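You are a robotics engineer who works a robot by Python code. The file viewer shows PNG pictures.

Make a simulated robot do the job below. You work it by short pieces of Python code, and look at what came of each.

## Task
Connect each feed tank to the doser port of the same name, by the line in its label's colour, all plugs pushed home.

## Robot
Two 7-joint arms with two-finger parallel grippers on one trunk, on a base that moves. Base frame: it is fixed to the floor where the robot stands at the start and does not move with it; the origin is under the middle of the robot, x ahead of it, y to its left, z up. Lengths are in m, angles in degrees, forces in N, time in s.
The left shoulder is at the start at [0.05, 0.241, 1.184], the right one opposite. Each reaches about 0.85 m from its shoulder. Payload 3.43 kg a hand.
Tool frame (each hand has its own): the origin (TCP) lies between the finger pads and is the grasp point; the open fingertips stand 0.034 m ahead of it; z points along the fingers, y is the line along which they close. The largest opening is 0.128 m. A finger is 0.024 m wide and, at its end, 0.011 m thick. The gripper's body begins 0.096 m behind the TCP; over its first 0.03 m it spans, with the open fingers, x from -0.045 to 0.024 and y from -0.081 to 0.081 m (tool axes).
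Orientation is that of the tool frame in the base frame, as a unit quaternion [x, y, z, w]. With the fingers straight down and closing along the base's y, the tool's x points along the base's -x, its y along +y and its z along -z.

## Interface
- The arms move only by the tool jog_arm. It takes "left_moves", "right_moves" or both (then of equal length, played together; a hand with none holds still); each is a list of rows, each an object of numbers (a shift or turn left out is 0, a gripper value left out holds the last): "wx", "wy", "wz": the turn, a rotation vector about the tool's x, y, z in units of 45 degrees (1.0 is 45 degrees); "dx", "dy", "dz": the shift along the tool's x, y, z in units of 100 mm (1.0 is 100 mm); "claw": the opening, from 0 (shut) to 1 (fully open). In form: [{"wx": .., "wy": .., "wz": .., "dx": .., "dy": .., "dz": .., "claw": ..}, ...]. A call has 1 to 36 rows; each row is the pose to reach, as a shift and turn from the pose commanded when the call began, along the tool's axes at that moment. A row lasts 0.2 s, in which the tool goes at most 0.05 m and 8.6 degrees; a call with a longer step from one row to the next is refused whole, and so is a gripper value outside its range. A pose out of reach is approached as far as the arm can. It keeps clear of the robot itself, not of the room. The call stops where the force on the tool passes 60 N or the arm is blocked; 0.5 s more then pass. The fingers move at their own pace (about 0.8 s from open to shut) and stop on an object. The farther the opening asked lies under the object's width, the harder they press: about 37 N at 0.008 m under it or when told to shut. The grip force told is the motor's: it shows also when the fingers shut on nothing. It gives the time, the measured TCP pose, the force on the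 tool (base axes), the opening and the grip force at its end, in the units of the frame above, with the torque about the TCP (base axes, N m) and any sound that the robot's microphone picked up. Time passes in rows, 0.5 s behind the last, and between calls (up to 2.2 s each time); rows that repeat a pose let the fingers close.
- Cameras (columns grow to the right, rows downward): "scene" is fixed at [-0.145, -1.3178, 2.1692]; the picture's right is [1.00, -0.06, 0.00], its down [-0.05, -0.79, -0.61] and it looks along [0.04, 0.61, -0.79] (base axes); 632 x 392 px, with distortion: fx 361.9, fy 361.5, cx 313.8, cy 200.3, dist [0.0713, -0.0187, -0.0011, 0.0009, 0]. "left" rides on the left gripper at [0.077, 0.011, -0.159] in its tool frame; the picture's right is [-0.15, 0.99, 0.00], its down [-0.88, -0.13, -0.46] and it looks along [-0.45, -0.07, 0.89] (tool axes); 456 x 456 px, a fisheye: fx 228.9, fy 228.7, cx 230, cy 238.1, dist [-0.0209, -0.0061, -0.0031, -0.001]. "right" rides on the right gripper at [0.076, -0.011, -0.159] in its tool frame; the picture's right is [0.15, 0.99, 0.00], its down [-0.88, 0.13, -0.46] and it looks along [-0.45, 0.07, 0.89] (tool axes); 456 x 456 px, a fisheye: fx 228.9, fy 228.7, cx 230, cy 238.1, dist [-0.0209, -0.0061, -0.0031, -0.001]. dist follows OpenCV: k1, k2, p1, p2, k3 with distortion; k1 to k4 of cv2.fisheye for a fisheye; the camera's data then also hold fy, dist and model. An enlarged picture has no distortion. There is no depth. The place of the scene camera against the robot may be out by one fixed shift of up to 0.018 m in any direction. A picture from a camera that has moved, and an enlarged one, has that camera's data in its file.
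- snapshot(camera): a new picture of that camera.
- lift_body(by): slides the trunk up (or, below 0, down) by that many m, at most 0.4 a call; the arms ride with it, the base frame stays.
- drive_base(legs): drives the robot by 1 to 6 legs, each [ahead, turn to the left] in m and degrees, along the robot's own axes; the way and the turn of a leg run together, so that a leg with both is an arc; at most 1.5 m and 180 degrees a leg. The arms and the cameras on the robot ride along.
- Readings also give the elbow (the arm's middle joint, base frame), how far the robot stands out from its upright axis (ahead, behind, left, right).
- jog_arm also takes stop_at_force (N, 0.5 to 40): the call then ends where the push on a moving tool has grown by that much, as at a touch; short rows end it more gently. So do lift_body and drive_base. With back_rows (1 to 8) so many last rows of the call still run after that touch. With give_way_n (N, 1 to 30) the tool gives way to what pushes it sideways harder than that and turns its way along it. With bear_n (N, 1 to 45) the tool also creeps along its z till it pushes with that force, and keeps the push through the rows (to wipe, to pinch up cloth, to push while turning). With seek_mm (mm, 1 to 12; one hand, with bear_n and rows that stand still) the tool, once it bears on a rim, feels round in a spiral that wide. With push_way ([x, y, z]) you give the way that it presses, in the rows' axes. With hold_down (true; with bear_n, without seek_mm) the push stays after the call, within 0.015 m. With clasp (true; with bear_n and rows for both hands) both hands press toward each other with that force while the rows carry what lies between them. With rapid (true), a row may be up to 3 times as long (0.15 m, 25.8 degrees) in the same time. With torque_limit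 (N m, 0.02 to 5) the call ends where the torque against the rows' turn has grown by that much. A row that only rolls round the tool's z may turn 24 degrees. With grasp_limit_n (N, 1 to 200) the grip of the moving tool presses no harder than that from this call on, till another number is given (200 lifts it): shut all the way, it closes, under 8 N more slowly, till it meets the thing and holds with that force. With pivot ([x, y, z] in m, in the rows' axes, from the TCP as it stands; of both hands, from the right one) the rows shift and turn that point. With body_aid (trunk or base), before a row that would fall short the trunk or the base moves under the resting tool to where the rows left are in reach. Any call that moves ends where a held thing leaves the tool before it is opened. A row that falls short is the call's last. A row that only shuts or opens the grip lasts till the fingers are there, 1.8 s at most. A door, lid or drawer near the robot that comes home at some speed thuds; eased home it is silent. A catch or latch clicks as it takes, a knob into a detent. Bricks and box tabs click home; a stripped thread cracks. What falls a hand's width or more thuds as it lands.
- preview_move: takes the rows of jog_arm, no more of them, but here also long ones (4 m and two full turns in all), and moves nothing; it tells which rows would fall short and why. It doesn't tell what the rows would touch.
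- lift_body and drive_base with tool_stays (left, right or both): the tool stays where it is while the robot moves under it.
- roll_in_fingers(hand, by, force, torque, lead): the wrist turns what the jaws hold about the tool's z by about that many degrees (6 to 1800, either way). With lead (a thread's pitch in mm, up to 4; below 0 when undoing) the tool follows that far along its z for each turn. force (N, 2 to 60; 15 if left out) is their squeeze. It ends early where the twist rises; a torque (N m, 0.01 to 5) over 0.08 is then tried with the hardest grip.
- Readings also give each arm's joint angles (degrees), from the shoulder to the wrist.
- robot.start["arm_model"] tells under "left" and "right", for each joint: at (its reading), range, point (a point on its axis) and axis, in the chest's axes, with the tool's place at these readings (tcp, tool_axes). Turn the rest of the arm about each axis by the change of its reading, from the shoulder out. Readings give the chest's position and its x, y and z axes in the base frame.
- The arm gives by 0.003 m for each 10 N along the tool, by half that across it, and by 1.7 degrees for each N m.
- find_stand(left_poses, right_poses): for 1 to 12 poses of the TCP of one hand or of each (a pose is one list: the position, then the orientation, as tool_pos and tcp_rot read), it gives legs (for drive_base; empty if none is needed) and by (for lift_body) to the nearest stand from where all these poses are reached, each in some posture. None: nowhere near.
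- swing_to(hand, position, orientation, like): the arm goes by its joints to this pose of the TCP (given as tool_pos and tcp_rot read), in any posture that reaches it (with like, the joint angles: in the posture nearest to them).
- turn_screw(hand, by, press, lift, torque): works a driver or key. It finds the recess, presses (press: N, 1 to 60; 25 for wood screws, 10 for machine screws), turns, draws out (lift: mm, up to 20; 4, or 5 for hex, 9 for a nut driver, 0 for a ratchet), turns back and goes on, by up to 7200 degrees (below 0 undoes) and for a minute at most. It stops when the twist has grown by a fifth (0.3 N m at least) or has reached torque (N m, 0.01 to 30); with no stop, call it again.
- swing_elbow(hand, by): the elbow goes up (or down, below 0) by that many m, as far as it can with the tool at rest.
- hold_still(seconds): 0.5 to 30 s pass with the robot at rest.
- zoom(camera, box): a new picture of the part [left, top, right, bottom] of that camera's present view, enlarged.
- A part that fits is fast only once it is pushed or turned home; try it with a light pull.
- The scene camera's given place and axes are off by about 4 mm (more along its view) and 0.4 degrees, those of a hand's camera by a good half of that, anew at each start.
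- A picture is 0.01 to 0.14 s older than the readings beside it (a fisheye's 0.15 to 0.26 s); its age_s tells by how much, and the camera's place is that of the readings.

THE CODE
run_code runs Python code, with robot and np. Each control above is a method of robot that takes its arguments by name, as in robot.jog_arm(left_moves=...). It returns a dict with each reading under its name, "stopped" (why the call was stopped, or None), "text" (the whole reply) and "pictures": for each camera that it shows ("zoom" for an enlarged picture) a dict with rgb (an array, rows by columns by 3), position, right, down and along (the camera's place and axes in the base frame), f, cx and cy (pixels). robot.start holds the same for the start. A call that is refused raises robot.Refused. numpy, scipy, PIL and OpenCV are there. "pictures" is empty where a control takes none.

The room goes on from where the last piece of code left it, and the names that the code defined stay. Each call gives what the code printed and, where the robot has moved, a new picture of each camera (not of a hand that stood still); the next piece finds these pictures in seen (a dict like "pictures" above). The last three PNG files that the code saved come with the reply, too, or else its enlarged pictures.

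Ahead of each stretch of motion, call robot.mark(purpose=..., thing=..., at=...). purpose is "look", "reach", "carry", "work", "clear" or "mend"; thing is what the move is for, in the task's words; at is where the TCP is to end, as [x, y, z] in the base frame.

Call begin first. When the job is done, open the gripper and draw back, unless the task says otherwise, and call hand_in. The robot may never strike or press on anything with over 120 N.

Request:
begin()

```text
The code runs in /workdir/runs/start0.
t: 0.0
left_tool_pos: [0.4707, 0.0818, 1.1699]
left_tcp_rot: [-0.001, 1.0, 0.0, 0.0]
left_force: [0.7, 0.3, -0.9]
left_moment: [0.01, -0.01, 0.0]
left_grip_width: 0.1279
left_gripper_force: 0.1
left_joint angles: [112.7, 19.1, -82.0, 77.3, -71.5, 109.1, -117.0]
left_elbow: [0.3274, 0.3257, 1.3037]
right_tool_pos: [0.3379, -0.2828, 1.2804]
right_tcp_rot: [-0.001, 1.0, 0.0, 0.0]
right_force: [-0.2, 0.0, 0.3]
right_moment: [0.03, 0.0, 0.02]
right_grip_width: 0.1282
right_gripper_force: 0.0
right_joint angles: [-9.1, 137.5, 43.8, 94.9, -38.0, 106.5, -143.8]
right_elbow: [0.1034, -0.4406, 1.4145]
trunk travel left (down, up): [-0.355, 0.046]
robot x, y, heading: [-0.0018, 0.002, -0.0]
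stands out: [0.516, 0.28, 0.389, 0.515]
chest position: [-0.0004, -0.0003, 1.1828]
chest axes: [[1.0, 0.0, 0.0], [0.0, 1.0, 0.0], [0.0, 0.0, 1.0]]
at 0 s; pictures: scene, right, left
```

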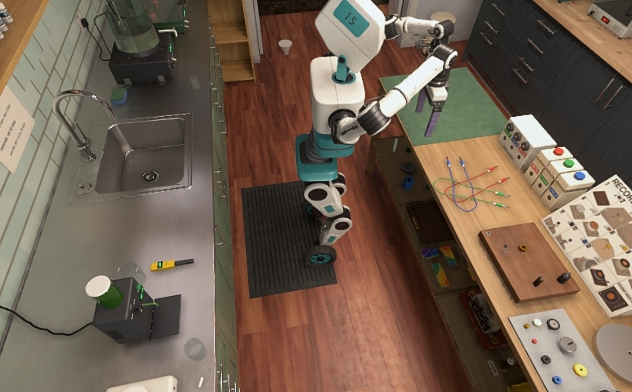

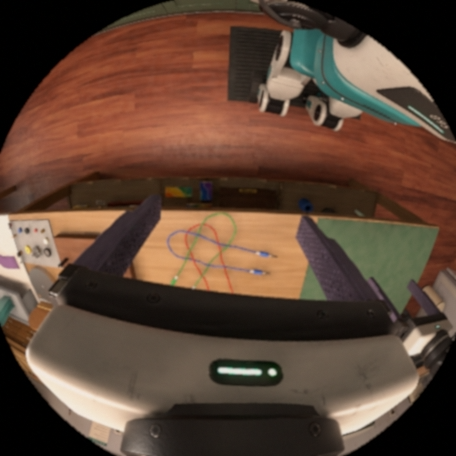

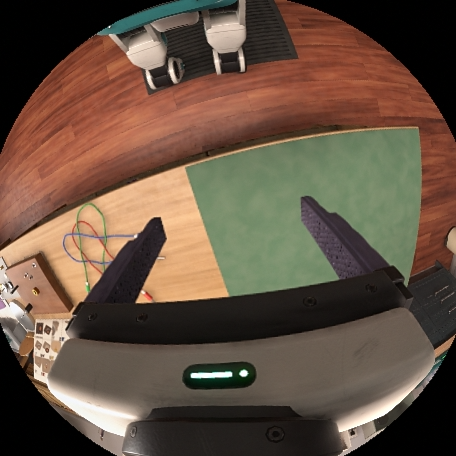

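```python
from PIL import Image
import cv2
def save(p,name,scale=1):
    im=Image.fromarray(p['rgb'] if isinstance(p,dict) else p)
    if scale!=1: im=im.resize((int(im.width*scale),int(im.height*scale)),Image.LANCZOS)
    im.save(name)
z1=robot.zoom(camera='scene',box=[490,100,610,220]); 
print(z1['text']); print({k:v for k,v in z1['pictures']['zoom'].items() if k!='rgb'}, z1['pictures']['zoom']['rgb'].shape)
z2=robot.zoom(camera='scene',box=[420,140,525,225])
z3=robot.zoom(camera='right',box=[150,195,290,305])
print(robot.start.keys()); print(robot.start['arm_model'])
```

```text
3.31 times; it has an f, cx and cy of its own
{'position': array([-0.145 , -1.3178,  2.1692]), 'right': array([ 0.9981, -0.0614,  0.    ]), 'down': array([-0.0485, -0.7886, -0.6131]), 'along': array([ 0.0376,  0.6119, -0.79  ]), 'f': 1196.8, 'cx': -425.0, 'cy': 324.8, 'age_s': 0.115} (389, 632, 3)
dict_keys(['stopped', 'text', 't', 'left_tool_pos', 'left_tcp_rot', 'left_force', 'left_moment', 'left_grip_width', 'left_gripper_force', 'left_joint angles', 'left_elbow', 'right_tool_pos', 'right_tcp_rot', 'right_force', 'right_moment', 'right_grip_width', 'right_gripper_force', 'right_joint angles', 'right_elbow', 'trunk travel left (down, up)', 'robot x, y, heading', 'stands out', 'chest position', 'chest axes', 'pictures', 'arm_model'])
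{'left': {'at': [112.72, 19.07, -82.04, 77.27, -71.47, 109.05, -117.03], 'range': [[-66.0, 170.0], [-23.0, 147.0], [-147.0, 147.0], [2.0, 144.0], [-164.0, 164.0], [-115.0, 115.0], [-172.0, 172.0]], 'point': [[0.05, 0.1768, 0.0], [0.05, 0.2412, 0.0], [0.1311, 0.2715, 0.0339], [0.3252, 0.3237, 0.1182], [0.3825, 0.2535, 0.1556], [0.4704, 0.0819, 0.2223], [0.4704, 0.0819, 0.1673]], 'axis': [[0.0, -1.0, 0.0], [-0.3862, 0.0, 0.9224], [-0.8718, -0.3268, -0.365], [0.4242, -0.1309, -0.896], [-0.4311, 0.841, -0.327], [0.8899, 0.4561, -0.0001], [-0.0002, 0.0006, 1.0]], 'slides': [False, False, False, False, False, False, False], 'tcp': [0.4705, 0.0818, -0.0137], 'tool_axes': [[-1.0, -0.0019, -0.0002], [-0.0019, 1.0, -0.0006], [0.0002, -0.0006, -1.0]]}, 'right': {'at': [-9.11, 137.53, 43.82, 94.91, -38.01, 106.48, -143.76], 'range': [[-66.0, 170.0], [-23.0, 147.0], [-147.0, 147.0], [2.0, 144.0], [-164.0, 164.0], [-115.0, 115.0], [-172.0, 172.0]], 'point': [[0.05, -0.1767, 0.0], [0.05, -0.2411, 0.0], [0.0609, -0.3039, 0.0677], [0.1019, -0.4402, 0.2327], [0.1799, -0.3984, 0.2751], [0.3377, -0.2828, 0.3329], [0.3377, -0.2828, 0.2779]], 'axis': [[0.0, -1.0, 0.0], [-0.9874, 0.0, 0.1584], [0.1168, -0.6752, 0.7283], [-0.6065, 0.5322, 0.5907], [0.7736, 0.5667, 0.2837], [-0.591, 0.8067, 0.0001], [0.0, 0.0002, -1.0]], 'slides': [False, False, False, False, False, False, False], 'tcp': [0.3377, -0.2828, 0.0969], 'tool_axes': [[-1.0, 0.0003, 0.0], [0.0003, 1.0, 0.0002], [0.0, 0.0002, -1.0]]}}
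at 0 s; pictures: 002_zoom.png, 003_zoom.png, 004_zoom.png
```

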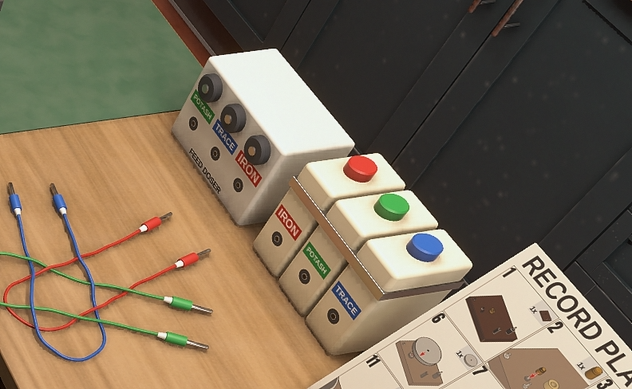

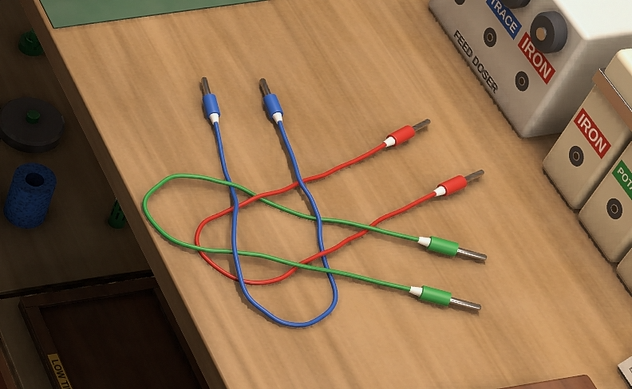

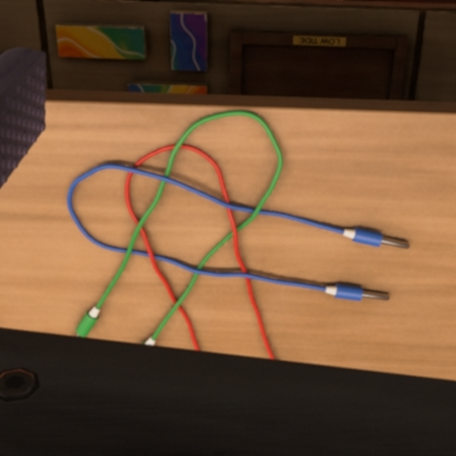

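```python
def Z(cam,box):
    r=robot.zoom(camera=cam,box=box); print(r['text'].split('\n')[0]); return r['pictures']['zoom']
zA=Z('scene',[497,115,547,170])
zB=Z('scene',[522,152,582,208])
zC=Z('scene',[430,170,490,215])
for n,p in zip('ABC',(zA,zB,zC)): save(p,f'z{n}.png',2)
```

```text
7.19 times; it has an f, cx and cy of its own
7.11 times; it has an f, cx and cy of its own
8.72 times; it has an f, cx and cy of its own
at 0 s; pictures: zA.png, zB.png, zC.png
```

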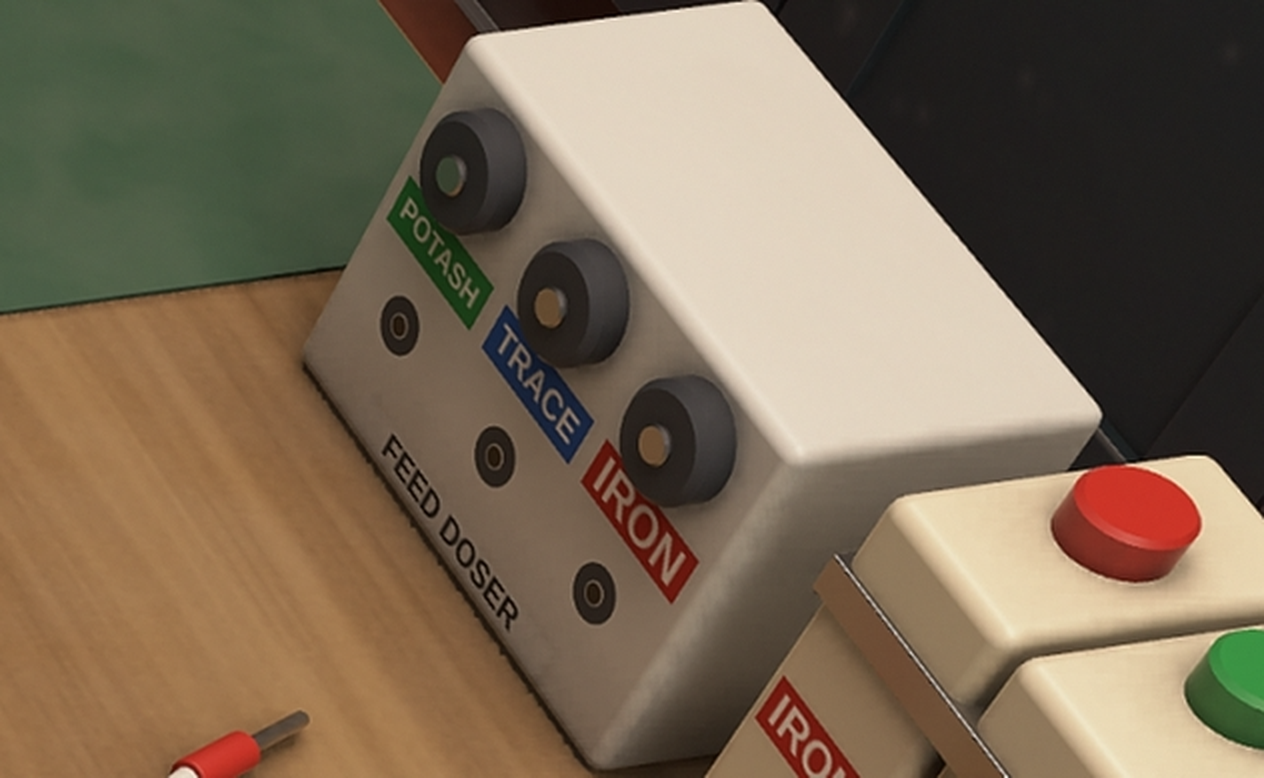

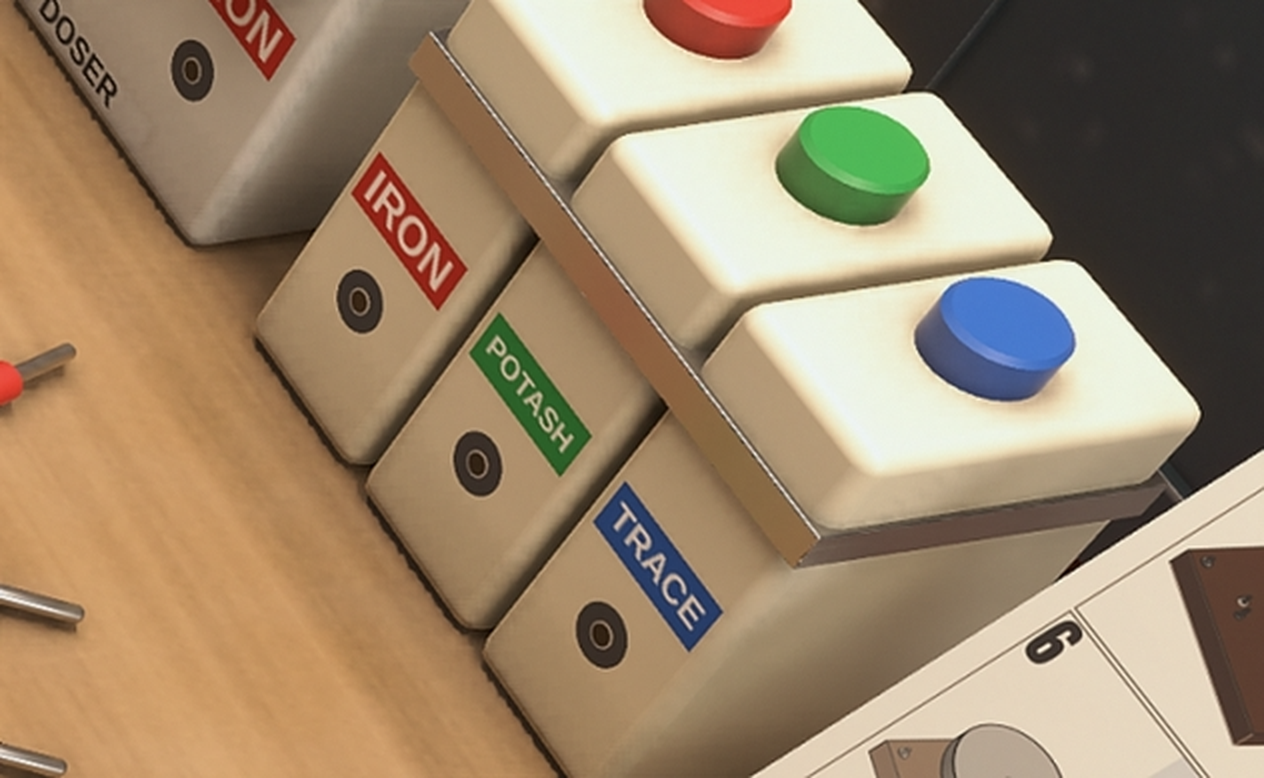

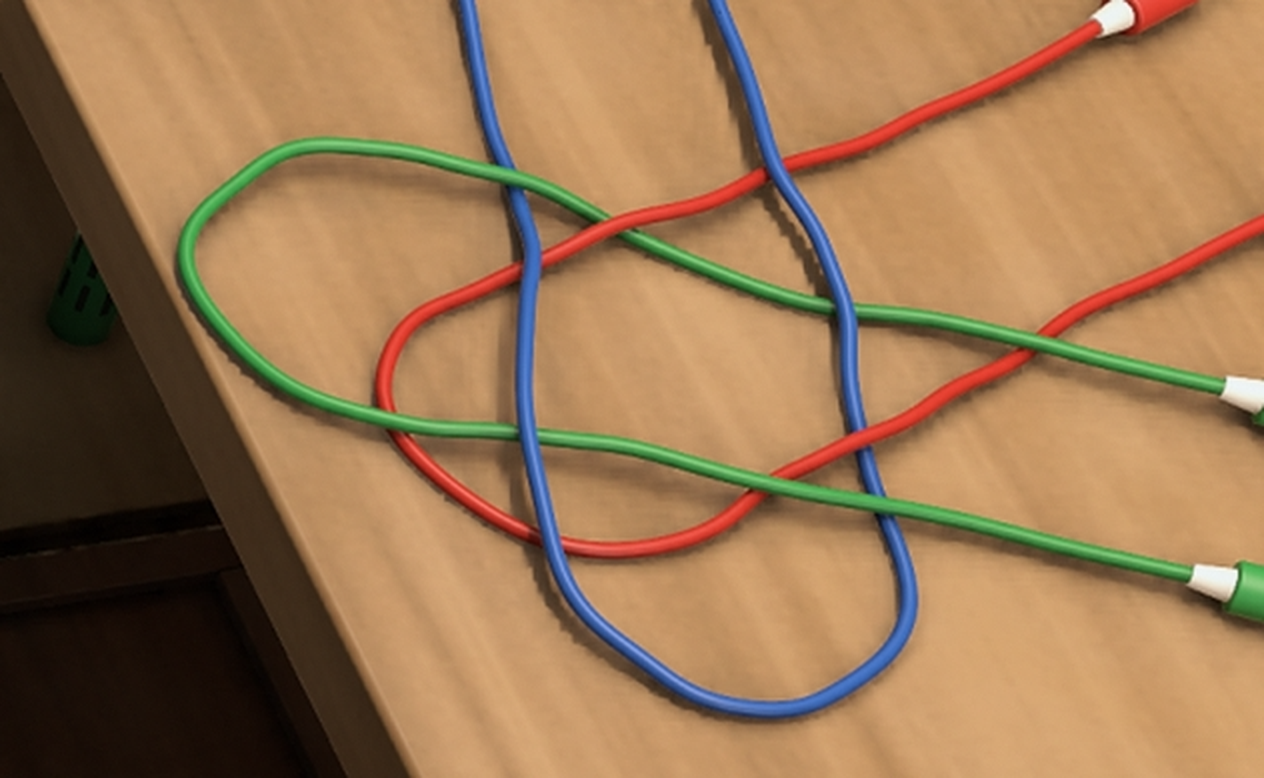

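```python
def ray(p,u,v):
    d=p['along']+p['right']*(u-p['cx'])/p['f']+p['down']*(v-p['cy'])/p.get('fy',p['f'])
    return np.array(p['position']),d/np.linalg.norm(d)
def tri(rays):
    A=np.zeros((3,3));b=np.zeros(3)
    for o,d in rays:
        M=np.eye(3)-np.outer(d,d);A+=M;b+=M@o
    x=np.linalg.solve(A,b)
    return x,[round(float(np.linalg.norm(np.cross(x-o,d))),4) for o,d in rays]
def onz(r,z):
    o,d=r; return o+d*(z-o[2])/d[2]
def proj(p,X):
    d=np.array(X)-p['position']; z=d@p['along']
    return np.array([p['cx']+p['f']*(d@p['right'])/z,p['cy']+p['f']*(d@p['down'])/z])
np.set_printoptions(precision=4,suppress=True,linewidth=150)
zS=Z('scene',[440,153,515,213])
zR=Z('right',[235,237,283,285])
zL=Z('left',[60,195,170,305])
for n,p in zip('SRL',(zS,zR,zL)): save(p,f'z{n}.png',2); print({k:v for k,v in p.items() if k!='rgb'})
```

```text
6.55 times; it has an f, cx and cy of its own
7.43 times; it has an f, cx and cy of its own
2.79 times; it has an f, cx and cy of its own
{'position': array([-0.145 , -1.3178,  2.1692]), 'right': array([ 0.9981, -0.0614,  0.    ]), 'down': array([-0.0485, -0.7886, -0.6131]), 'along': array([ 0.0376,  0.6119, -0.79  ]), 'f': 2369.2, 'cx': -737.9, 'cy': 306.3, 'age_s': 0.115}
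{'position': array([ 0.2608, -0.2933,  1.4394]), 'right': array([-0.1453,  0.9894,  0.0001]), 'down': array([0.8797, 0.1291, 0.4576]), 'along': array([ 0.4528,  0.0665, -0.8891]), 'f': 1701.1, 'cx': 5.3, 'cy': 51.4, 'age_s': 0.19}
{'position': array([0.3943, 0.0929, 1.3284]), 'right': array([ 0.1448,  0.9895, -0.002 ]), 'down': array([ 0.8808, -0.128 ,  0.4558]), 'along': array([ 0.4508, -0.0677, -0.89  ]), 'f': 639.2, 'cx': 627.5, 'cy': 181.7, 'age_s': 0.248}
at 0 s; pictures: zS.png, zR.png, zL.png
```

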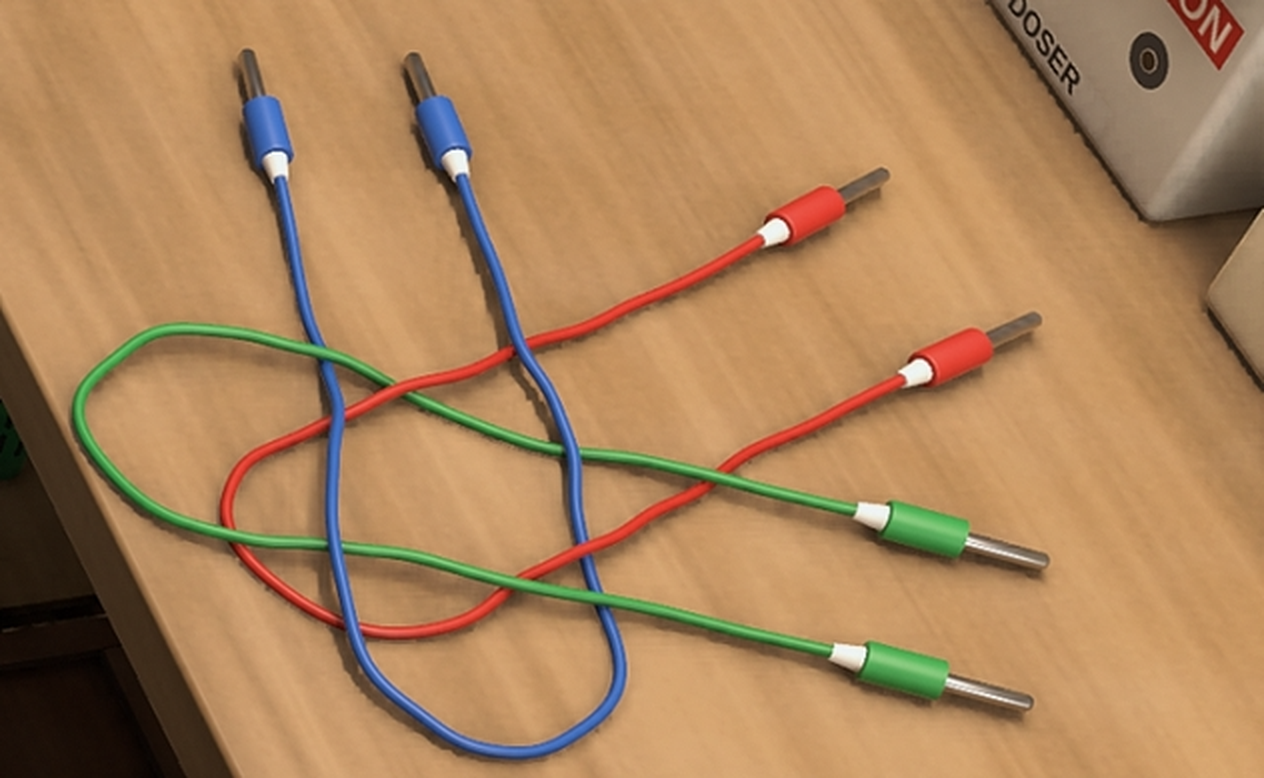

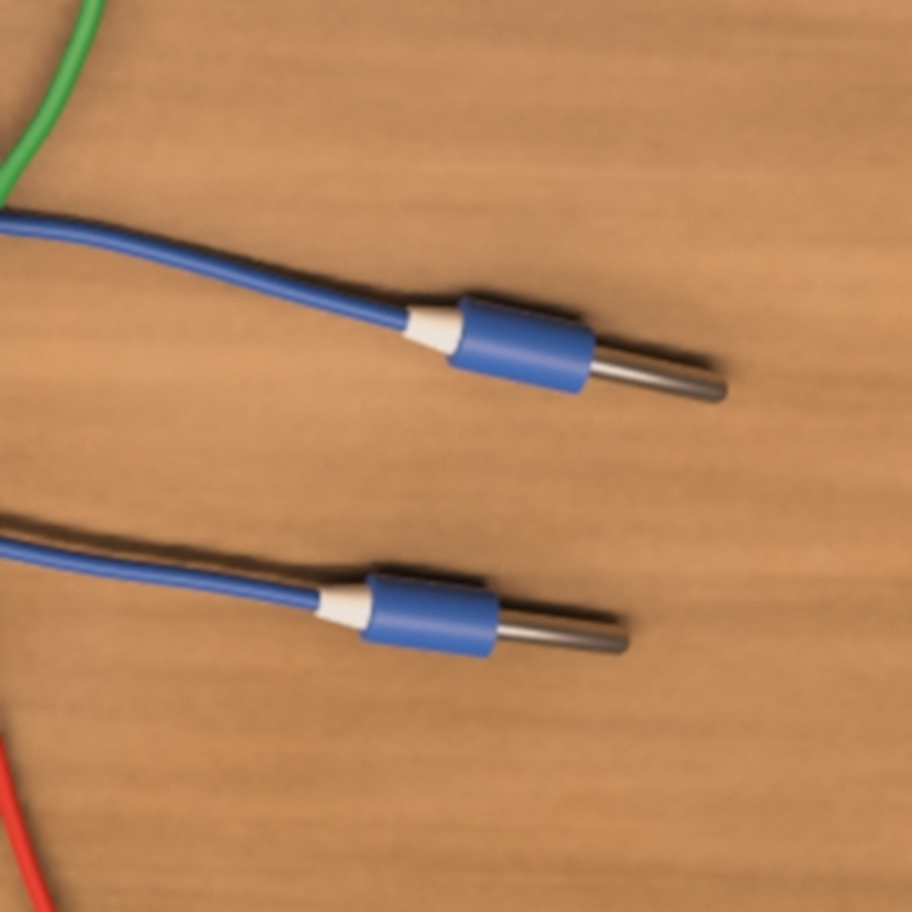

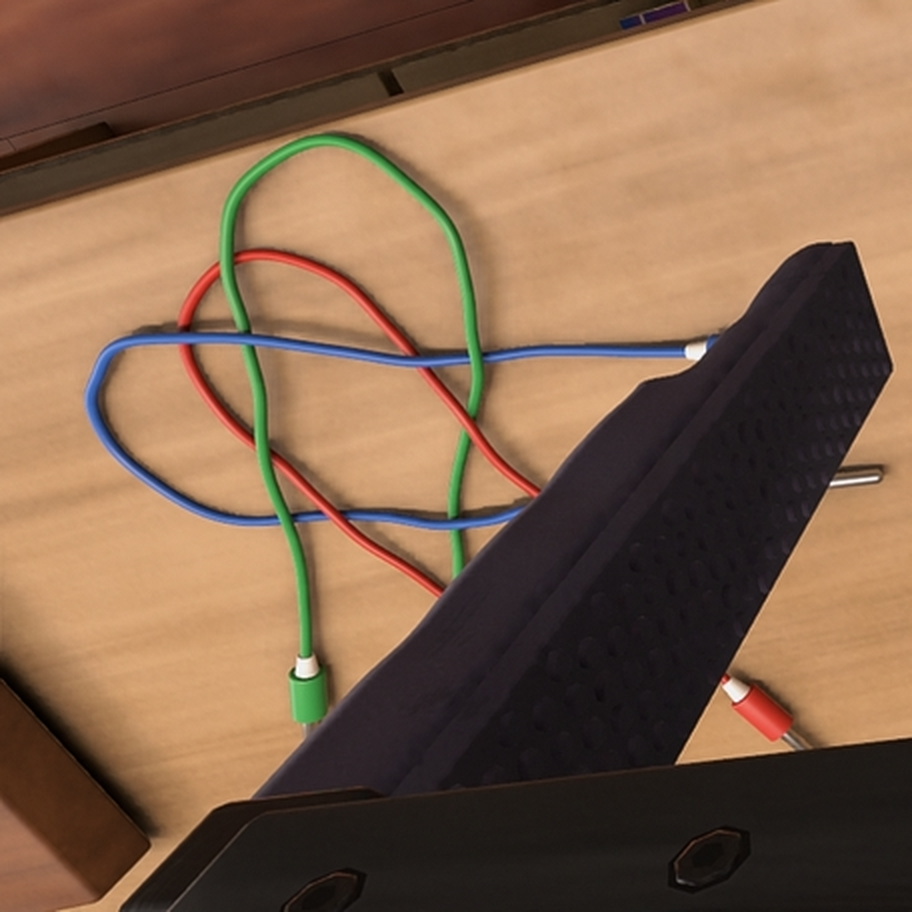

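```python
def r2(p,u,v,s=2): return ray(p,(u+0.5)/s-0.5,(v+0.5)/s-0.5)
print('b2 tip',tri([r2(zS,411,55),r2(zR,628,641),r2(zL,883,474)]), tri([r2(zR,628,641),r2(zL,883,474)]),tri([r2(zS,411,55),r2(zR,628,641)]))
print('b1 boot',tri([r2(zS,279,179),r2(zR,406,321),r2(zL,686,352)]),tri([r2(zR,406,321),r2(zL,686,352)]))
print('b1 tip',tri([r2(zS,246,51),r2(zR,726,389)]))
print('g2 boot',tri([r2(zS,832,652),r2(zL,306,657)]))
print('cross g/b',tri([r2(zS,323,353),r2(zL,476,358)]))
print('cross g/b',tri([r2(zS,335,546),r2(zL,246,339)]))
print('r1 boot',tri([r2(zS,761,239),r2(zL,727,681)]))
```

```text
b2 tip (array([ 0.6471, -0.1035,  0.8817]), [0.0054, 0.0077, 0.0039]) (array([ 0.6575, -0.1065,  0.8665]), [0.0, 0.0]) (array([ 0.6316, -0.1187,  0.9041]), [0.0001, 0.0001])
b1 boot (array([ 0.5798, -0.1633,  0.8825]), [0.0058, 0.007, 0.0044]) (array([ 0.588 , -0.1676,  0.8692]), [0.0006, 0.0006])
b1 tip (array([ 0.5706, -0.1148,  0.9066]), [0.0009, 0.0009])
g2 boot (array([ 0.7054, -0.3833,  0.879 ]), [0.0011, 0.0011])
cross g/b (array([ 0.571 , -0.2419,  0.8822]), [0.0026, 0.0026])
cross g/b (array([ 0.5505, -0.3282,  0.8805]), [0.003, 0.003])
r1 boot (array([ 0.7439, -0.1988,  0.8831]), [0.0001, 0.0001])
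at 0 s; pictures: none, as the robot has not moved
```

```python
for X,r in [(np.array([0.6575,-0.1065,0.8665]),r2(zS,411,55)),(np.array([0.588,-0.1676,0.8692]),r2(zS,279,179))]:
    o,d=r; e=(X-o)-d*((X-o)@d); print(e,np.linalg.norm(e))
SH=np.array([0.008,-0.009,-0.012])
def rs(p,u,v,s=2):
    o,d=r2(p,u,v,s); return o+SH,d
zp=0.871
plugs_px=dict(b1=[(246,51),(279,179)],b2=[(411,55),(461,177)],r1=[(888,174),(761,239)],r2=[(1040,318),(902,379)],g1=[(1048,563),(857,512)],g2=[(1032,704),(832,652)])
for k,(t,b) in plugs_px.items():
    T=onz(rs(zS,*t),zp);B=onz(rs(zS,*b),zp);print(k,T,B,np.linalg.norm(T-B),np.degrees(np.arctan2(*(T-B)[[1,0]])))
print('b1 R',[onz(r2(zR,*q),zp) for q in [(726,389),(591,359),(456,331),(406,321),(530,311),(516,379),(660,361),(654,387)]])
zt=zp-0.008
d0=onz(rs(zA,303,362),zt);d1=onz(rs(zA,588,768),zt);print('doser bottom',d0,d1,np.degrees(np.arctan2(*(d0-d1)[[1,0]])))
t0=onz(rs(zB,256,338),zt);t1=onz(rs(zB,562,776),zt);print('tank bottom',t0,t1,np.degrees(np.arctan2(*(t0-t1)[[1,0]])))
def onplane(r,P,n):
    o,d=r; return o+d*((P-o)@n)/(d@n)
nd=np.cross(d0-d1,[0,0,1]);nt=np.cross(t0-t1,[0,0,1])
for n,q in dict(dG=(399,325),dB=(494,456),dR=(594,593),knob=(690,437),top=(795,460),top2=(472,40),ringtop=(600,563)).items(): print(n,onplane(rs(zA,*q),d0,nd))
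for n,q in dict(tR=(359,300),tG=(477,463),tB=(601,634),strap=(797,565),top=(875,470)).items(): print(n,onplane(rs(zB,*q),t0,nt))
cab=dict(b=[(279,179),(300,290),(335,400),(332,520),(350,640),(400,705),(470,745),(530,752),(590,728),(620,680),(600,595),(577,510),(570,430),(520,350),(495,270),(461,177)],
r=[(761,239),(680,285),(590,325),(515,350),(400,390),(330,420),(250,455),(227,510),(250,570),(330,620),(400,633),(470,620),(520,580),(600,545),(710,485),(760,445),(902,379)],
g=[(857,512),(720,476),(630,455),(560,450),(470,425),(400,390),(330,353),(230,332),(165,330),(90,378),(78,420),(120,485),(200,530),(330,545),(420,558),(520,585),(600,598),(832,652)])
C={k:np.array([onz(rs(zS,*q),zt+0.004) for q in v]) for k,v in cab.items()}
for k,v in C.items(): print(k,np.linalg.norm(np.diff(v,axis=0),axis=1).sum()); print(v[:,:2].T)
print('edge',onz(rs(zS,0,300),zt),onz(rs(zS,240,776),zt))
zW=Z('scene',[440,130,632,320]);save(zW,'zW.png',2)
```

```text
[ 0.0083 -0.0149 -0.009 ] 0.019293974121055196
[ 0.0084 -0.0142 -0.0081] 0.01840366444454041
b1 [ 0.5909 -0.1018  0.871 ] [ 0.5844 -0.1675  0.871 ] 0.06605897748472914 84.31731725181976
b2 [ 0.6526 -0.1077  0.871 ] [ 0.6519 -0.1707  0.871 ] 0.06297344806838608 89.35021768441626
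r1 [ 0.8101 -0.1789  0.871 ] [ 0.7518 -0.2078  0.871 ] 0.06507433399649808 26.391949451677537
r2 [ 0.8389 -0.2517  0.871 ] [ 0.7785 -0.277   0.871 ] 0.06550466696390378 22.748235970862336
g1 [ 0.7981 -0.3623  0.871 ] [ 0.7403 -0.336   0.871 ] 0.06351819926810165 -24.500497516959772
g2 [ 0.7691 -0.4216  0.871 ] [ 0.7095 -0.3957  0.871 ] 0.0649896437585274 -23.4420611289843
b1 R [array([ 0.5923, -0.1027,  0.871 ]), array([ 0.5894, -0.1305,  0.871 ]), array([ 0.587 , -0.1579,  0.871 ]), array([ 0.5862, -0.168 ,  0.871 ]), array([ 0.5805, -0.1446,  0.871 ]), array([ 0.5961, -0.144 ,  0.871 ]), array([ 0.5879, -0.117 ,  0.871 ]), array([ 0.5939, -0.1168,  0.871 ])]
doser bottom [0.879 0.    0.863] [ 0.9023 -0.1995  0.863 ] 96.67269832160059
tank bottom [ 0.9082 -0.2436  0.863 ] [ 0.9293 -0.4283  0.863 ] 96.52007376791052
dG [ 0.8827 -0.0315  0.9096]
dB [ 0.8904 -0.0974  0.9097]
dR [ 0.8981 -0.1634  0.9101]
knob [ 0.8981 -0.1631  0.9812]
top [ 0.9027 -0.2023  1.0086]
top2 [0.8789 0.0009 1.0091]
ringtop [ 0.8976 -0.159   0.9198]
tR [ 0.911  -0.2683  0.9092]
tG [ 0.919  -0.3384  0.9095]
tB [ 0.927  -0.4083  0.9098]
strap [ 0.9309 -0.4428  0.9859]
top [ 0.9309 -0.4423  1.0286]
b 0.5793000352888983
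[[ 0.5866  0.5784  0.5756  0.5583  0.5489  0.5575  0.576   0.5953  0.6187  0.6356  0.6409  0.6454  0.6548  0.6491  0.6523  0.6543]
 [-0.1639 -0.2186 -0.271  -0.3251 -0.3776 -0.406  -0.424  -0.4281 -0.4195 -0.4001 -0.3636 -0.326  -0.2899 -0.2519 -0.2133 -0.1671]]
r 0.5847400566257909
[[ 0.7546  0.7172  0.6782  0.6473  0.6002  0.5711  0.5381  0.5229  0.5233  0.5446  0.5669  0.5927  0.6154  0.6482  0.6958  0.7198  0.7813]
 [-0.2043 -0.2247 -0.2417 -0.2517 -0.2678 -0.2801 -0.2943 -0.3184 -0.3453 -0.3686 -0.3757 -0.3716 -0.3554 -0.3419 -0.3177 -0.3008 -0.2738]]
g 0.5801053400329986
[[ 0.743   0.7007  0.6723  0.6483  0.6201  0.6002  0.5804  0.5473  0.5241  0.491   0.4815  0.4885  0.5109  0.5543  0.5838  0.6147  0.6405  0.7121]
 [-0.3329 -0.3139 -0.3025 -0.2987 -0.2854 -0.2678 -0.2491 -0.237  -0.2346 -0.2554 -0.2746 -0.305  -0.3267 -0.3361 -0.3437 -0.3576 -0.3649 -0.3928]]
edge [ 0.4701 -0.2132  0.863 ] [ 0.4969 -0.4291  0.863 ]
2.08 times; it has an f, cx and cy of its own
at 0 s; pictures: zW.png
```

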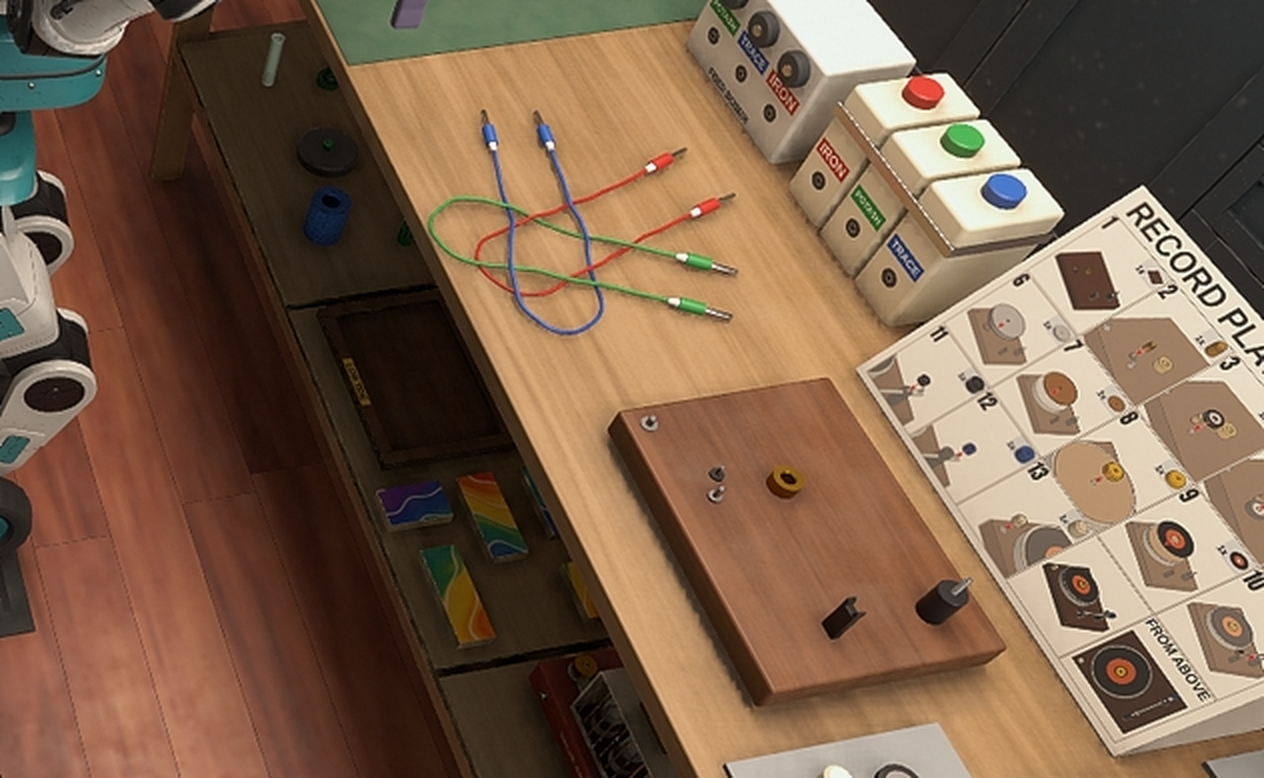

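```python
from scipy.spatial.transform import Rotation as Rot, Slerp
def Rtool(head,tilt):
    h=np.radians(head);t=np.radians(tilt)
    f=np.array([np.cos(h),np.sin(h),0]);l=np.array([-np.sin(h),np.cos(h),0]);u=np.array([0,0,1.])
    z=f*np.sin(t)-u*np.cos(t); y=l; x=np.cross(y,z)
    return Rot.from_matrix(np.c_[x,y,z])
def hv(head): h=np.radians(head); return np.array([np.cos(h),np.sin(h),0])
# knob protrusion
dR=np.array([0.8981,-0.1634,0.9101]); lat=hv(96.6)
for q in [(657,443),(652,447),(660,503),(700,503)]:
    X=onplane(rs(zA,*q),dR,lat); print('knob',(X-dR)@hv(6.6),X[2]-dR[2])
socks=dict(dG=[0.8827,-0.0315,0.9096],dB=[0.8904,-0.0974,0.9097],dR=[0.8981,-0.1634,0.9101],tR=[0.911,-0.2683,0.9092],tG=[0.919,-0.3384,0.9095],tB=[0.927,-0.4083,0.9098])
socks={k:np.array(v) for k,v in socks.items()}
poses=[]
for k,s in socks.items(): poses.append(list(s-hv(6.6)*0.035+[0,0,0.027])+list(Rtool(6.6,40).as_quat()))
for k,(t,b) in plugs_px.items():
    T=onz(rs(zS,*t),zp);B=onz(rs(zS,*b),zp);h=np.degrees(np.arctan2(*(T-B)[[1,0]]))
    poses.append(list(B+[0,0,0.027])+list(Rtool(h,40).as_quat()))
poses=[[float(x) for x in p] for p in poses]
r=robot.find_stand(right_poses=poses); print(r['text'])
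z=Z('scene',[260,110,440,290]);save(z,'a.png',2)
z=Z('left',[90,0,300,190]);save(z,'b.png',2); zLb=z
z=Z('right',[230,0,440,210]);save(z,'c.png',2); zRb=z
```

```text
knob -0.011458754304609861 0.07062592815440427
knob -0.012427252806180447 0.06901614130163847
knob 0.0039308701784083345 0.04104340956387642
knob 0.01944738291859283 0.03836008958735648
legs: [[0.0, -26.6], [0.1677, 0.0], [0.0, 41.6]]
by: 0.0
2.17 times; it has an f, cx and cy of its own
0.46 times; it has an f, cx and cy of its own
0.93 times; it has an f, cx and cy of its own
at 0 s; pictures: scene, a.png, b.png, c.png
```

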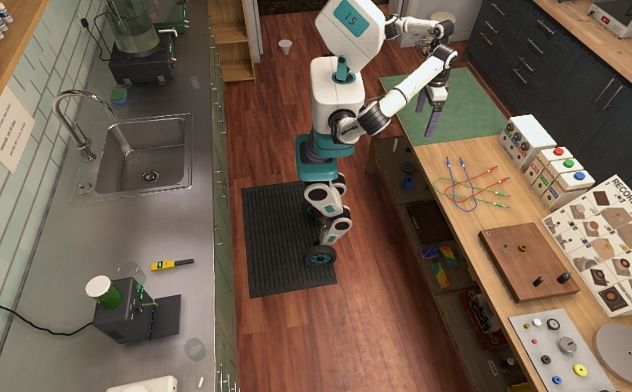

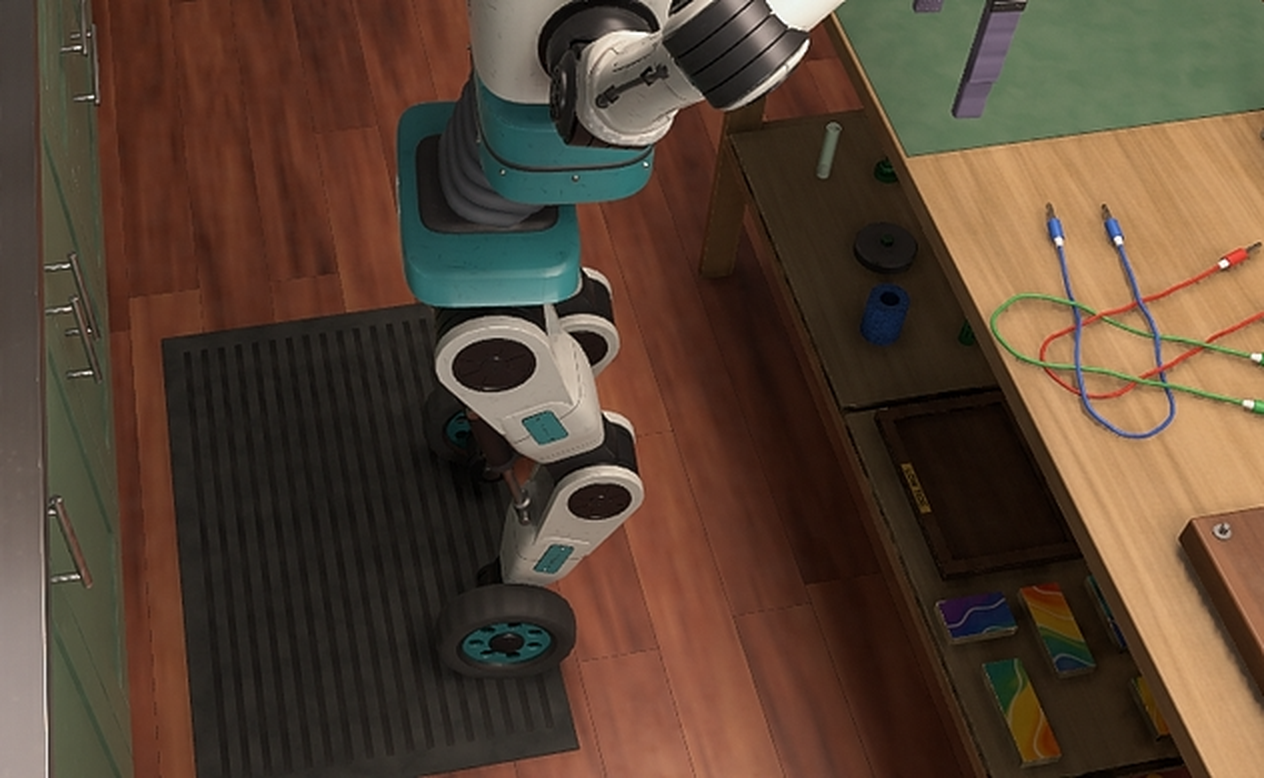

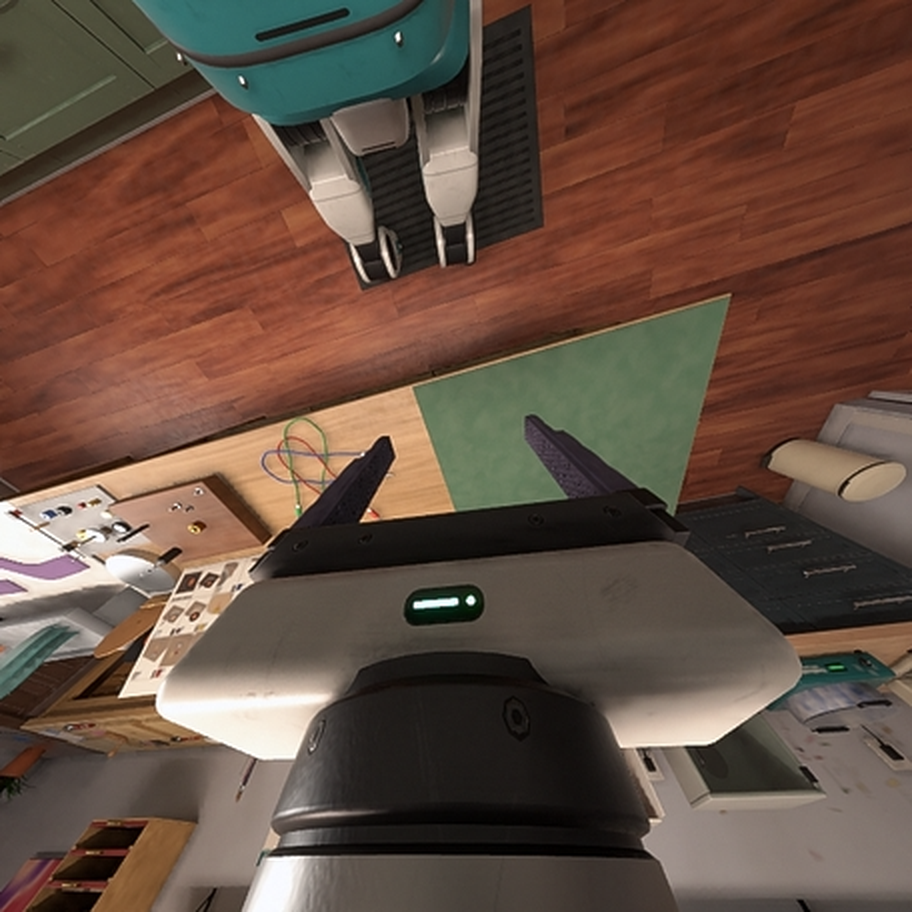

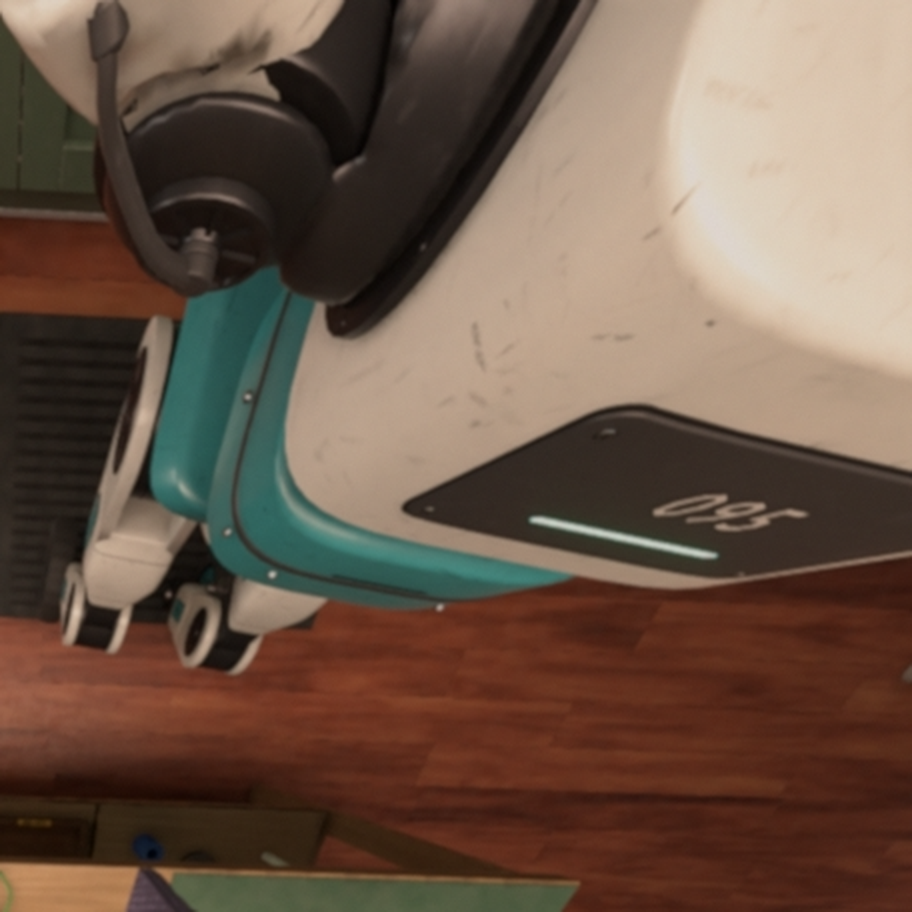

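```python
from scipy.optimize import least_squares
AM=robot.start['arm_model']
def fk(hand,q):
    m=AM[hand];R=np.eye(3);t=np.zeros(3);pts=[]
    for i in range(7):
        p=np.array(m['point'][i]);a=np.array(m['axis'][i]);pts.append(R@p+t)
        Ri=Rot.from_rotvec(a/np.linalg.norm(a)*np.radians(q[i]-m['at'][i])).as_matrix()
        t=t+R@(p-Ri@p);R=R@Ri
    return R@np.array(m['tcp'])+t,R@np.array(m['tool_axes']).T,np.array(pts)
def ik(hand,P,R,q0,base=(0,0,0),cz=1.1828,w=2e-5,marg=3):
    Rb=Rot.from_euler('z',base[2],degrees=True).as_matrix()
    Pl=Rb.T@(np.array(P)-[base[0],base[1],cz]);Rl=Rb.T@R.as_matrix()
    rg=np.array(AM[hand]['range']);lo=rg[:,0]+marg;hi=rg[:,1]-marg
    q0=np.clip(np.array(q0,float),lo+1e-3,hi-1e-3)
    def f(q):
        p,r,_=fk(hand,q);return np.r_[p-Pl,0.2*Rot.from_matrix(r@Rl.T).as_rotvec(),w*(q-q0)]
    s=least_squares(f,q0,bounds=(lo,hi),max_nfev=40);
    el=Rb@fk(hand,s.x)[2][3]+[base[0],base[1],cz]
    return s.x,np.linalg.norm(s.fun[:6]),el
def follow(hand,q,P0,R0,P1,R1,n=8,**k):
    sl=Slerp([0,1],Rot.concatenate([R0,R1]))
    for s in np.linspace(0,1,n+1)[1:]:
        q,e,el=ik(hand,P0+(P1-P0)*s,sl(s),q,**k)
    return q,e,el
names=list(socks)+list(plugs_px);PP={n:(np.array(p[:3]),Rot.from_quat(p[3:])) for n,p in zip(names,poses)}
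for base,cz in [((0.2,0,0),1.1828),((0.2,0.012,7),1.1828),((0.17,0.01,7),1.1828)]:
    q=np.array(AM['right']['at']);P=np.array(robot.start['right_tool_pos']);R=Rot.from_quat(robot.start['right_tcp_rot'])
    print(base,cz)
    for n in ['r1','dR','r2','tR','g2','tG','b1','dB','g1','dG','b2','tB']:
        q,e,el=follow('right',q,P,R,*PP[n],n=5,base=base,cz=cz);P,R=PP[n];print(n,q.round(0),round(e,4),el.round(2))
# robot front
print('knee',tri([r2(zLb,375,281),r2(zRb,100,651)]),tri([r2(zLb,457,264),r2(zRb,222,669)]))
```

```text
(0.2, 0, 0) 1.1828
r1 [ -63.  136.   33.  110. -137.   21. -105.] 0.0 [ 0.46 -0.45  1.27]
dR [ -63.  144.   42.   98. -118.   28. -105.] 0.0527 [ 0.49 -0.41  1.29]
r2 [ -59.  135.   24.  102. -126.   12. -115.] 0.0 [ 0.45 -0.45  1.28]
tR [ -63.  144.   34.   87. -104.   22. -121.] 0.0152 [ 0.49 -0.41  1.28]
g2 [ -59.  118.   31.  118. -141.   54.  -78.] 0.0 [ 0.39 -0.51  1.25]
tG [ -63.  144.   27.   78.  -75.   16. -150.] 0.0022 [ 0.49 -0.42  1.28]
b1 [ -48.  144.    7.  119. -154.  -23. -130.] 0.0 [ 0.45 -0.42  1.34]
dB [ -63.  144.   45.  103. -121.   28. -100.] 0.085 [ 0.49 -0.41  1.29]
g1 [ -62.  136.   32.  113. -135.   54.  -66.] 0.0 [ 0.46 -0.45  1.28]
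dG [ -63.  144.   49.  107. -123.   28.  -96.] 0.1216 [ 0.49 -0.41  1.29]
b2 [ -56.  144.   14.  103. -161.  -33. -125.] 0.0152 [ 0.47 -0.42  1.31]
tB [ -62.  144.   12.   71. -161.  -11.  -61.] 0.0188 [ 0.48 -0.42  1.28]
(0.2, 0.012, 7) 1.1828
r1 [ -62.  118.   35.  116. -133.   28. -119.] 0.0 [ 0.45 -0.47  1.24]
dR [ -63.  144.   38.   96. -119.   34.  -99.] 0.0016 [ 0.54 -0.36  1.29]
r2 [ -50.  122.   15.  108. -128.   14. -120.] 0.0 [ 0.45 -0.46  1.28]
tR [ -56.  139.   22.   91. -108.   19. -114.] 0.0 [ 0.51 -0.39  1.3 ]
g2 [ -42.  101.   16.  122. -144.   57.  -86.] 0.0 [ 0.37 -0.52  1.22]
tG [ -60.  127.   29.   84.  -92.   22. -143.] 0.0 [ 0.48 -0.44  1.27]
b1 [ -41.  144.  -10.  124. -135.  -27. -151.] 0.0 [ 0.48 -0.38  1.36]
dB [ -63.  144.   42.  101. -122.   35.  -95.] 0.0335 [ 0.54 -0.36  1.29]
g1 [ -57.  119.   28.  119. -140.   59.  -70.] 0.0 [ 0.45 -0.47  1.25]
dG [ -63.  144.   46.  105. -123.   35.  -92.] 0.0696 [ 0.54 -0.36  1.29]
b2 [ -49.  143.    1.  106. -157.  -35. -130.] 0.0 [ 0.5  -0.38  1.33]
tB [ -55.  144.   -5.   74. -146.  -14.  -68.] 0.0 [ 0.52 -0.38  1.31]
(0.17, 0.01, 7) 1.1828
r1 [ -63.  123.   34.  109. -128.   23. -121.] 0.0 [ 0.45 -0.45  1.25]
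dR [ -63.  144.   37.   91. -114.   29. -105.] 0.0186 [ 0.51 -0.37  1.29]
r2 [ -53.  128.   16.  101. -120.    9. -122.] 0.0 [ 0.45 -0.44  1.29]
tR [ -59.  144.   22.   82.  -92.   16. -127.] 0.0 [ 0.5  -0.37  1.3 ]
g2 [ -48.  109.   20.  116. -141.   52.  -82.] 0.0 [ 0.38 -0.5   1.24]
tG [ -63.  134.   28.   75.  -75.   19. -156.] 0.0 [ 0.48 -0.41  1.27]
b1 [ -44.  144.   -6.  118. -141.  -29. -142.] 0.0 [ 0.46 -0.38  1.35]
dB [ -63.  144.   41.   97. -118.   31.  -99.] 0.0486 [ 0.51 -0.36  1.29]
g1 [ -58.  125.   27.  113. -136.   54.  -70.] 0.0 [ 0.45 -0.45  1.27]
dG [ -63.  144.   45.  101. -121.   31.  -96.] 0.0834 [ 0.51 -0.36  1.29]
b2 [ -52.  143.    5.   99. -161.  -38. -124.] 0.0 [ 0.48 -0.38  1.32]
tB [ -61.  144.    1.   64. -161.  -17.  -53.] 0.0008 [ 0.5  -0.38  1.29]
knee (array([ 0.1735, -0.123 ,  0.5154]), [0.0089, 0.0089]) (array([0.162 , 0.1295, 0.476 ]), [0.007, 0.007])
at 0 s; pictures: none, as the robot has not moved
```

```python
for base,cz in [((0.18,0,0),1.1828),((0.18,0.011,7),1.1828),((0.14,0.008,7),1.1828)]:
  for q0 in ([60,45,-70,100,-110,40,-120],):
    q=np.array(q0);P,R=PP['r1']
    print(base,cz)
    for n in ['r1','dR','r2','tR','g2','tG','b1','dB','g1','dG','b2','tB']:
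        q,e,el=follow('right',q,P,R,*PP[n],n=5,base=base,cz=cz);P,R=PP[n];print(n,q.round(0),round(e,4),el.round(2))
```

```text
(0.18, 0, 0) 1.1828
r1 [  66.   56.  -79.  106. -124.   49. -150.] 0.0 [ 0.41 -0.49  1.11]
dR [  74.   32.  -77.   81. -132.   62. -133.] 0.0 [ 0.49 -0.39  1.11]
r2 [  67.   60.  -78.   98. -116.   45. -160.] 0.0 [ 0.39 -0.5   1.12]
tR [  74.   43.  -77.   77. -122.   55. -147.] 0.0 [ 0.46 -0.44  1.12]
g2 [  62.   70.  -77.  113. -143.   69. -102.] 0.0 [ 0.34 -0.53  1.13]
tG [  73.   47.  -74.   70. -114.   51. -160.] 0.0 [ 0.45 -0.45  1.12]
b1 [ 114.   57. -144.  130. -122.   18. -169.] 0.0625 [ 0.4  -0.5   1.24]
dB [ 103.   19. -123.   79. -113.   43. -108.] 0.0 [ 0.52 -0.33  1.24]
g1 [ 107.   50. -133.  109. -135.   60.  -77.] 0.0 [ 0.43 -0.47  1.23]
dG [ 100.   11. -119.   75. -115.   48. -105.] 0.0 [ 0.53 -0.28  1.23]
b2 [ 112.   51. -144.  119. -124.   10. -169.] 0.0851 [ 0.43 -0.47  1.24]
tB [  91.   49. -107.   62.  -90.   37. -169.] 0.006 [ 0.45 -0.46  1.18]
(0.18, 0.011, 7) 1.1828
r1 [  62.   69.  -76.  112. -125.   46. -147.] 0.0 [ 0.41 -0.49  1.13]
dR [  71.   45.  -74.   90. -133.   64. -131.] 0.0 [ 0.5  -0.4   1.11]
r2 [  62.   73.  -76.  103. -115.   42. -158.] 0.0 [ 0.39 -0.5   1.14]
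tR [  70.   56.  -73.   85. -123.   55. -145.] 0.0 [ 0.47 -0.44  1.12]
g2 [  58.   83.  -76.  118. -143.   64.  -99.] 0.0 [ 0.35 -0.52  1.16]
tG [  70.   60.  -72.   78. -114.   50. -158.] 0.0 [ 0.45 -0.46  1.13]
b1 [ 114.   72. -144.  135. -126.   27. -169.] 0.0723 [ 0.4  -0.5   1.21]
dB [ 103.   33. -122.   89. -120.   47. -104.] 0.0 [ 0.54 -0.34  1.24]
g1 [ 106.   66. -130.  115. -139.   64.  -81.] 0.0 [ 0.43 -0.48  1.21]
dG [ 101.   24. -118.   86. -121.   52. -100.] 0.0 [ 0.56 -0.3   1.23]
b2 [ 112.   65. -144.  124. -128.   17. -169.] 0.0924 [ 0.43 -0.48  1.22]
tB [  95.   62. -111.   69.  -90.   36. -169.] 0.004 [ 0.45 -0.47  1.19]
(0.14, 0.008, 7) 1.1828
r1 [  64.   63.  -77.  102. -120.   46. -153.] 0.0 [ 0.39 -0.47  1.12]
dR [  73.   40.  -75.   78. -130.   60. -136.] 0.0 [ 0.48 -0.38  1.12]
r2 [  64.   67.  -76.   94. -111.   43. -164.] 0.0 [ 0.38 -0.48  1.13]
tR [  73.   49.  -75.   73. -119.   53. -151.] 0.0 [ 0.45 -0.42  1.13]
g2 [  61.   77.  -76.  110. -141.   64. -103.] 0.0 [ 0.33 -0.51  1.14]
tG [  72.   52.  -72.   65. -111.   50. -165.] 0.0 [ 0.44 -0.43  1.13]
b1 [ 114.   67. -144.  129. -125.   22. -169.] 0.0748 [ 0.38 -0.49  1.22]
dB [ 105.   26. -128.   77. -110.   40. -110.] 0.0 [ 0.51 -0.31  1.24]
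g1 [ 111.   57. -137.  106. -134.   57.  -79.] 0.0 [ 0.42 -0.46  1.23]
dG [ 102.   18. -123.   74. -112.   45. -107.] 0.0 [ 0.52 -0.27  1.23]
b2 [ 111.   61. -144.  117. -127.   12. -169.] 0.0959 [ 0.41 -0.47  1.23]
tB [  91.   55. -107.   59.  -90.   36. -169.] 0.0141 [ 0.44 -0.44  1.18]
at 0 s; pictures: none, as the robot has not moved
```

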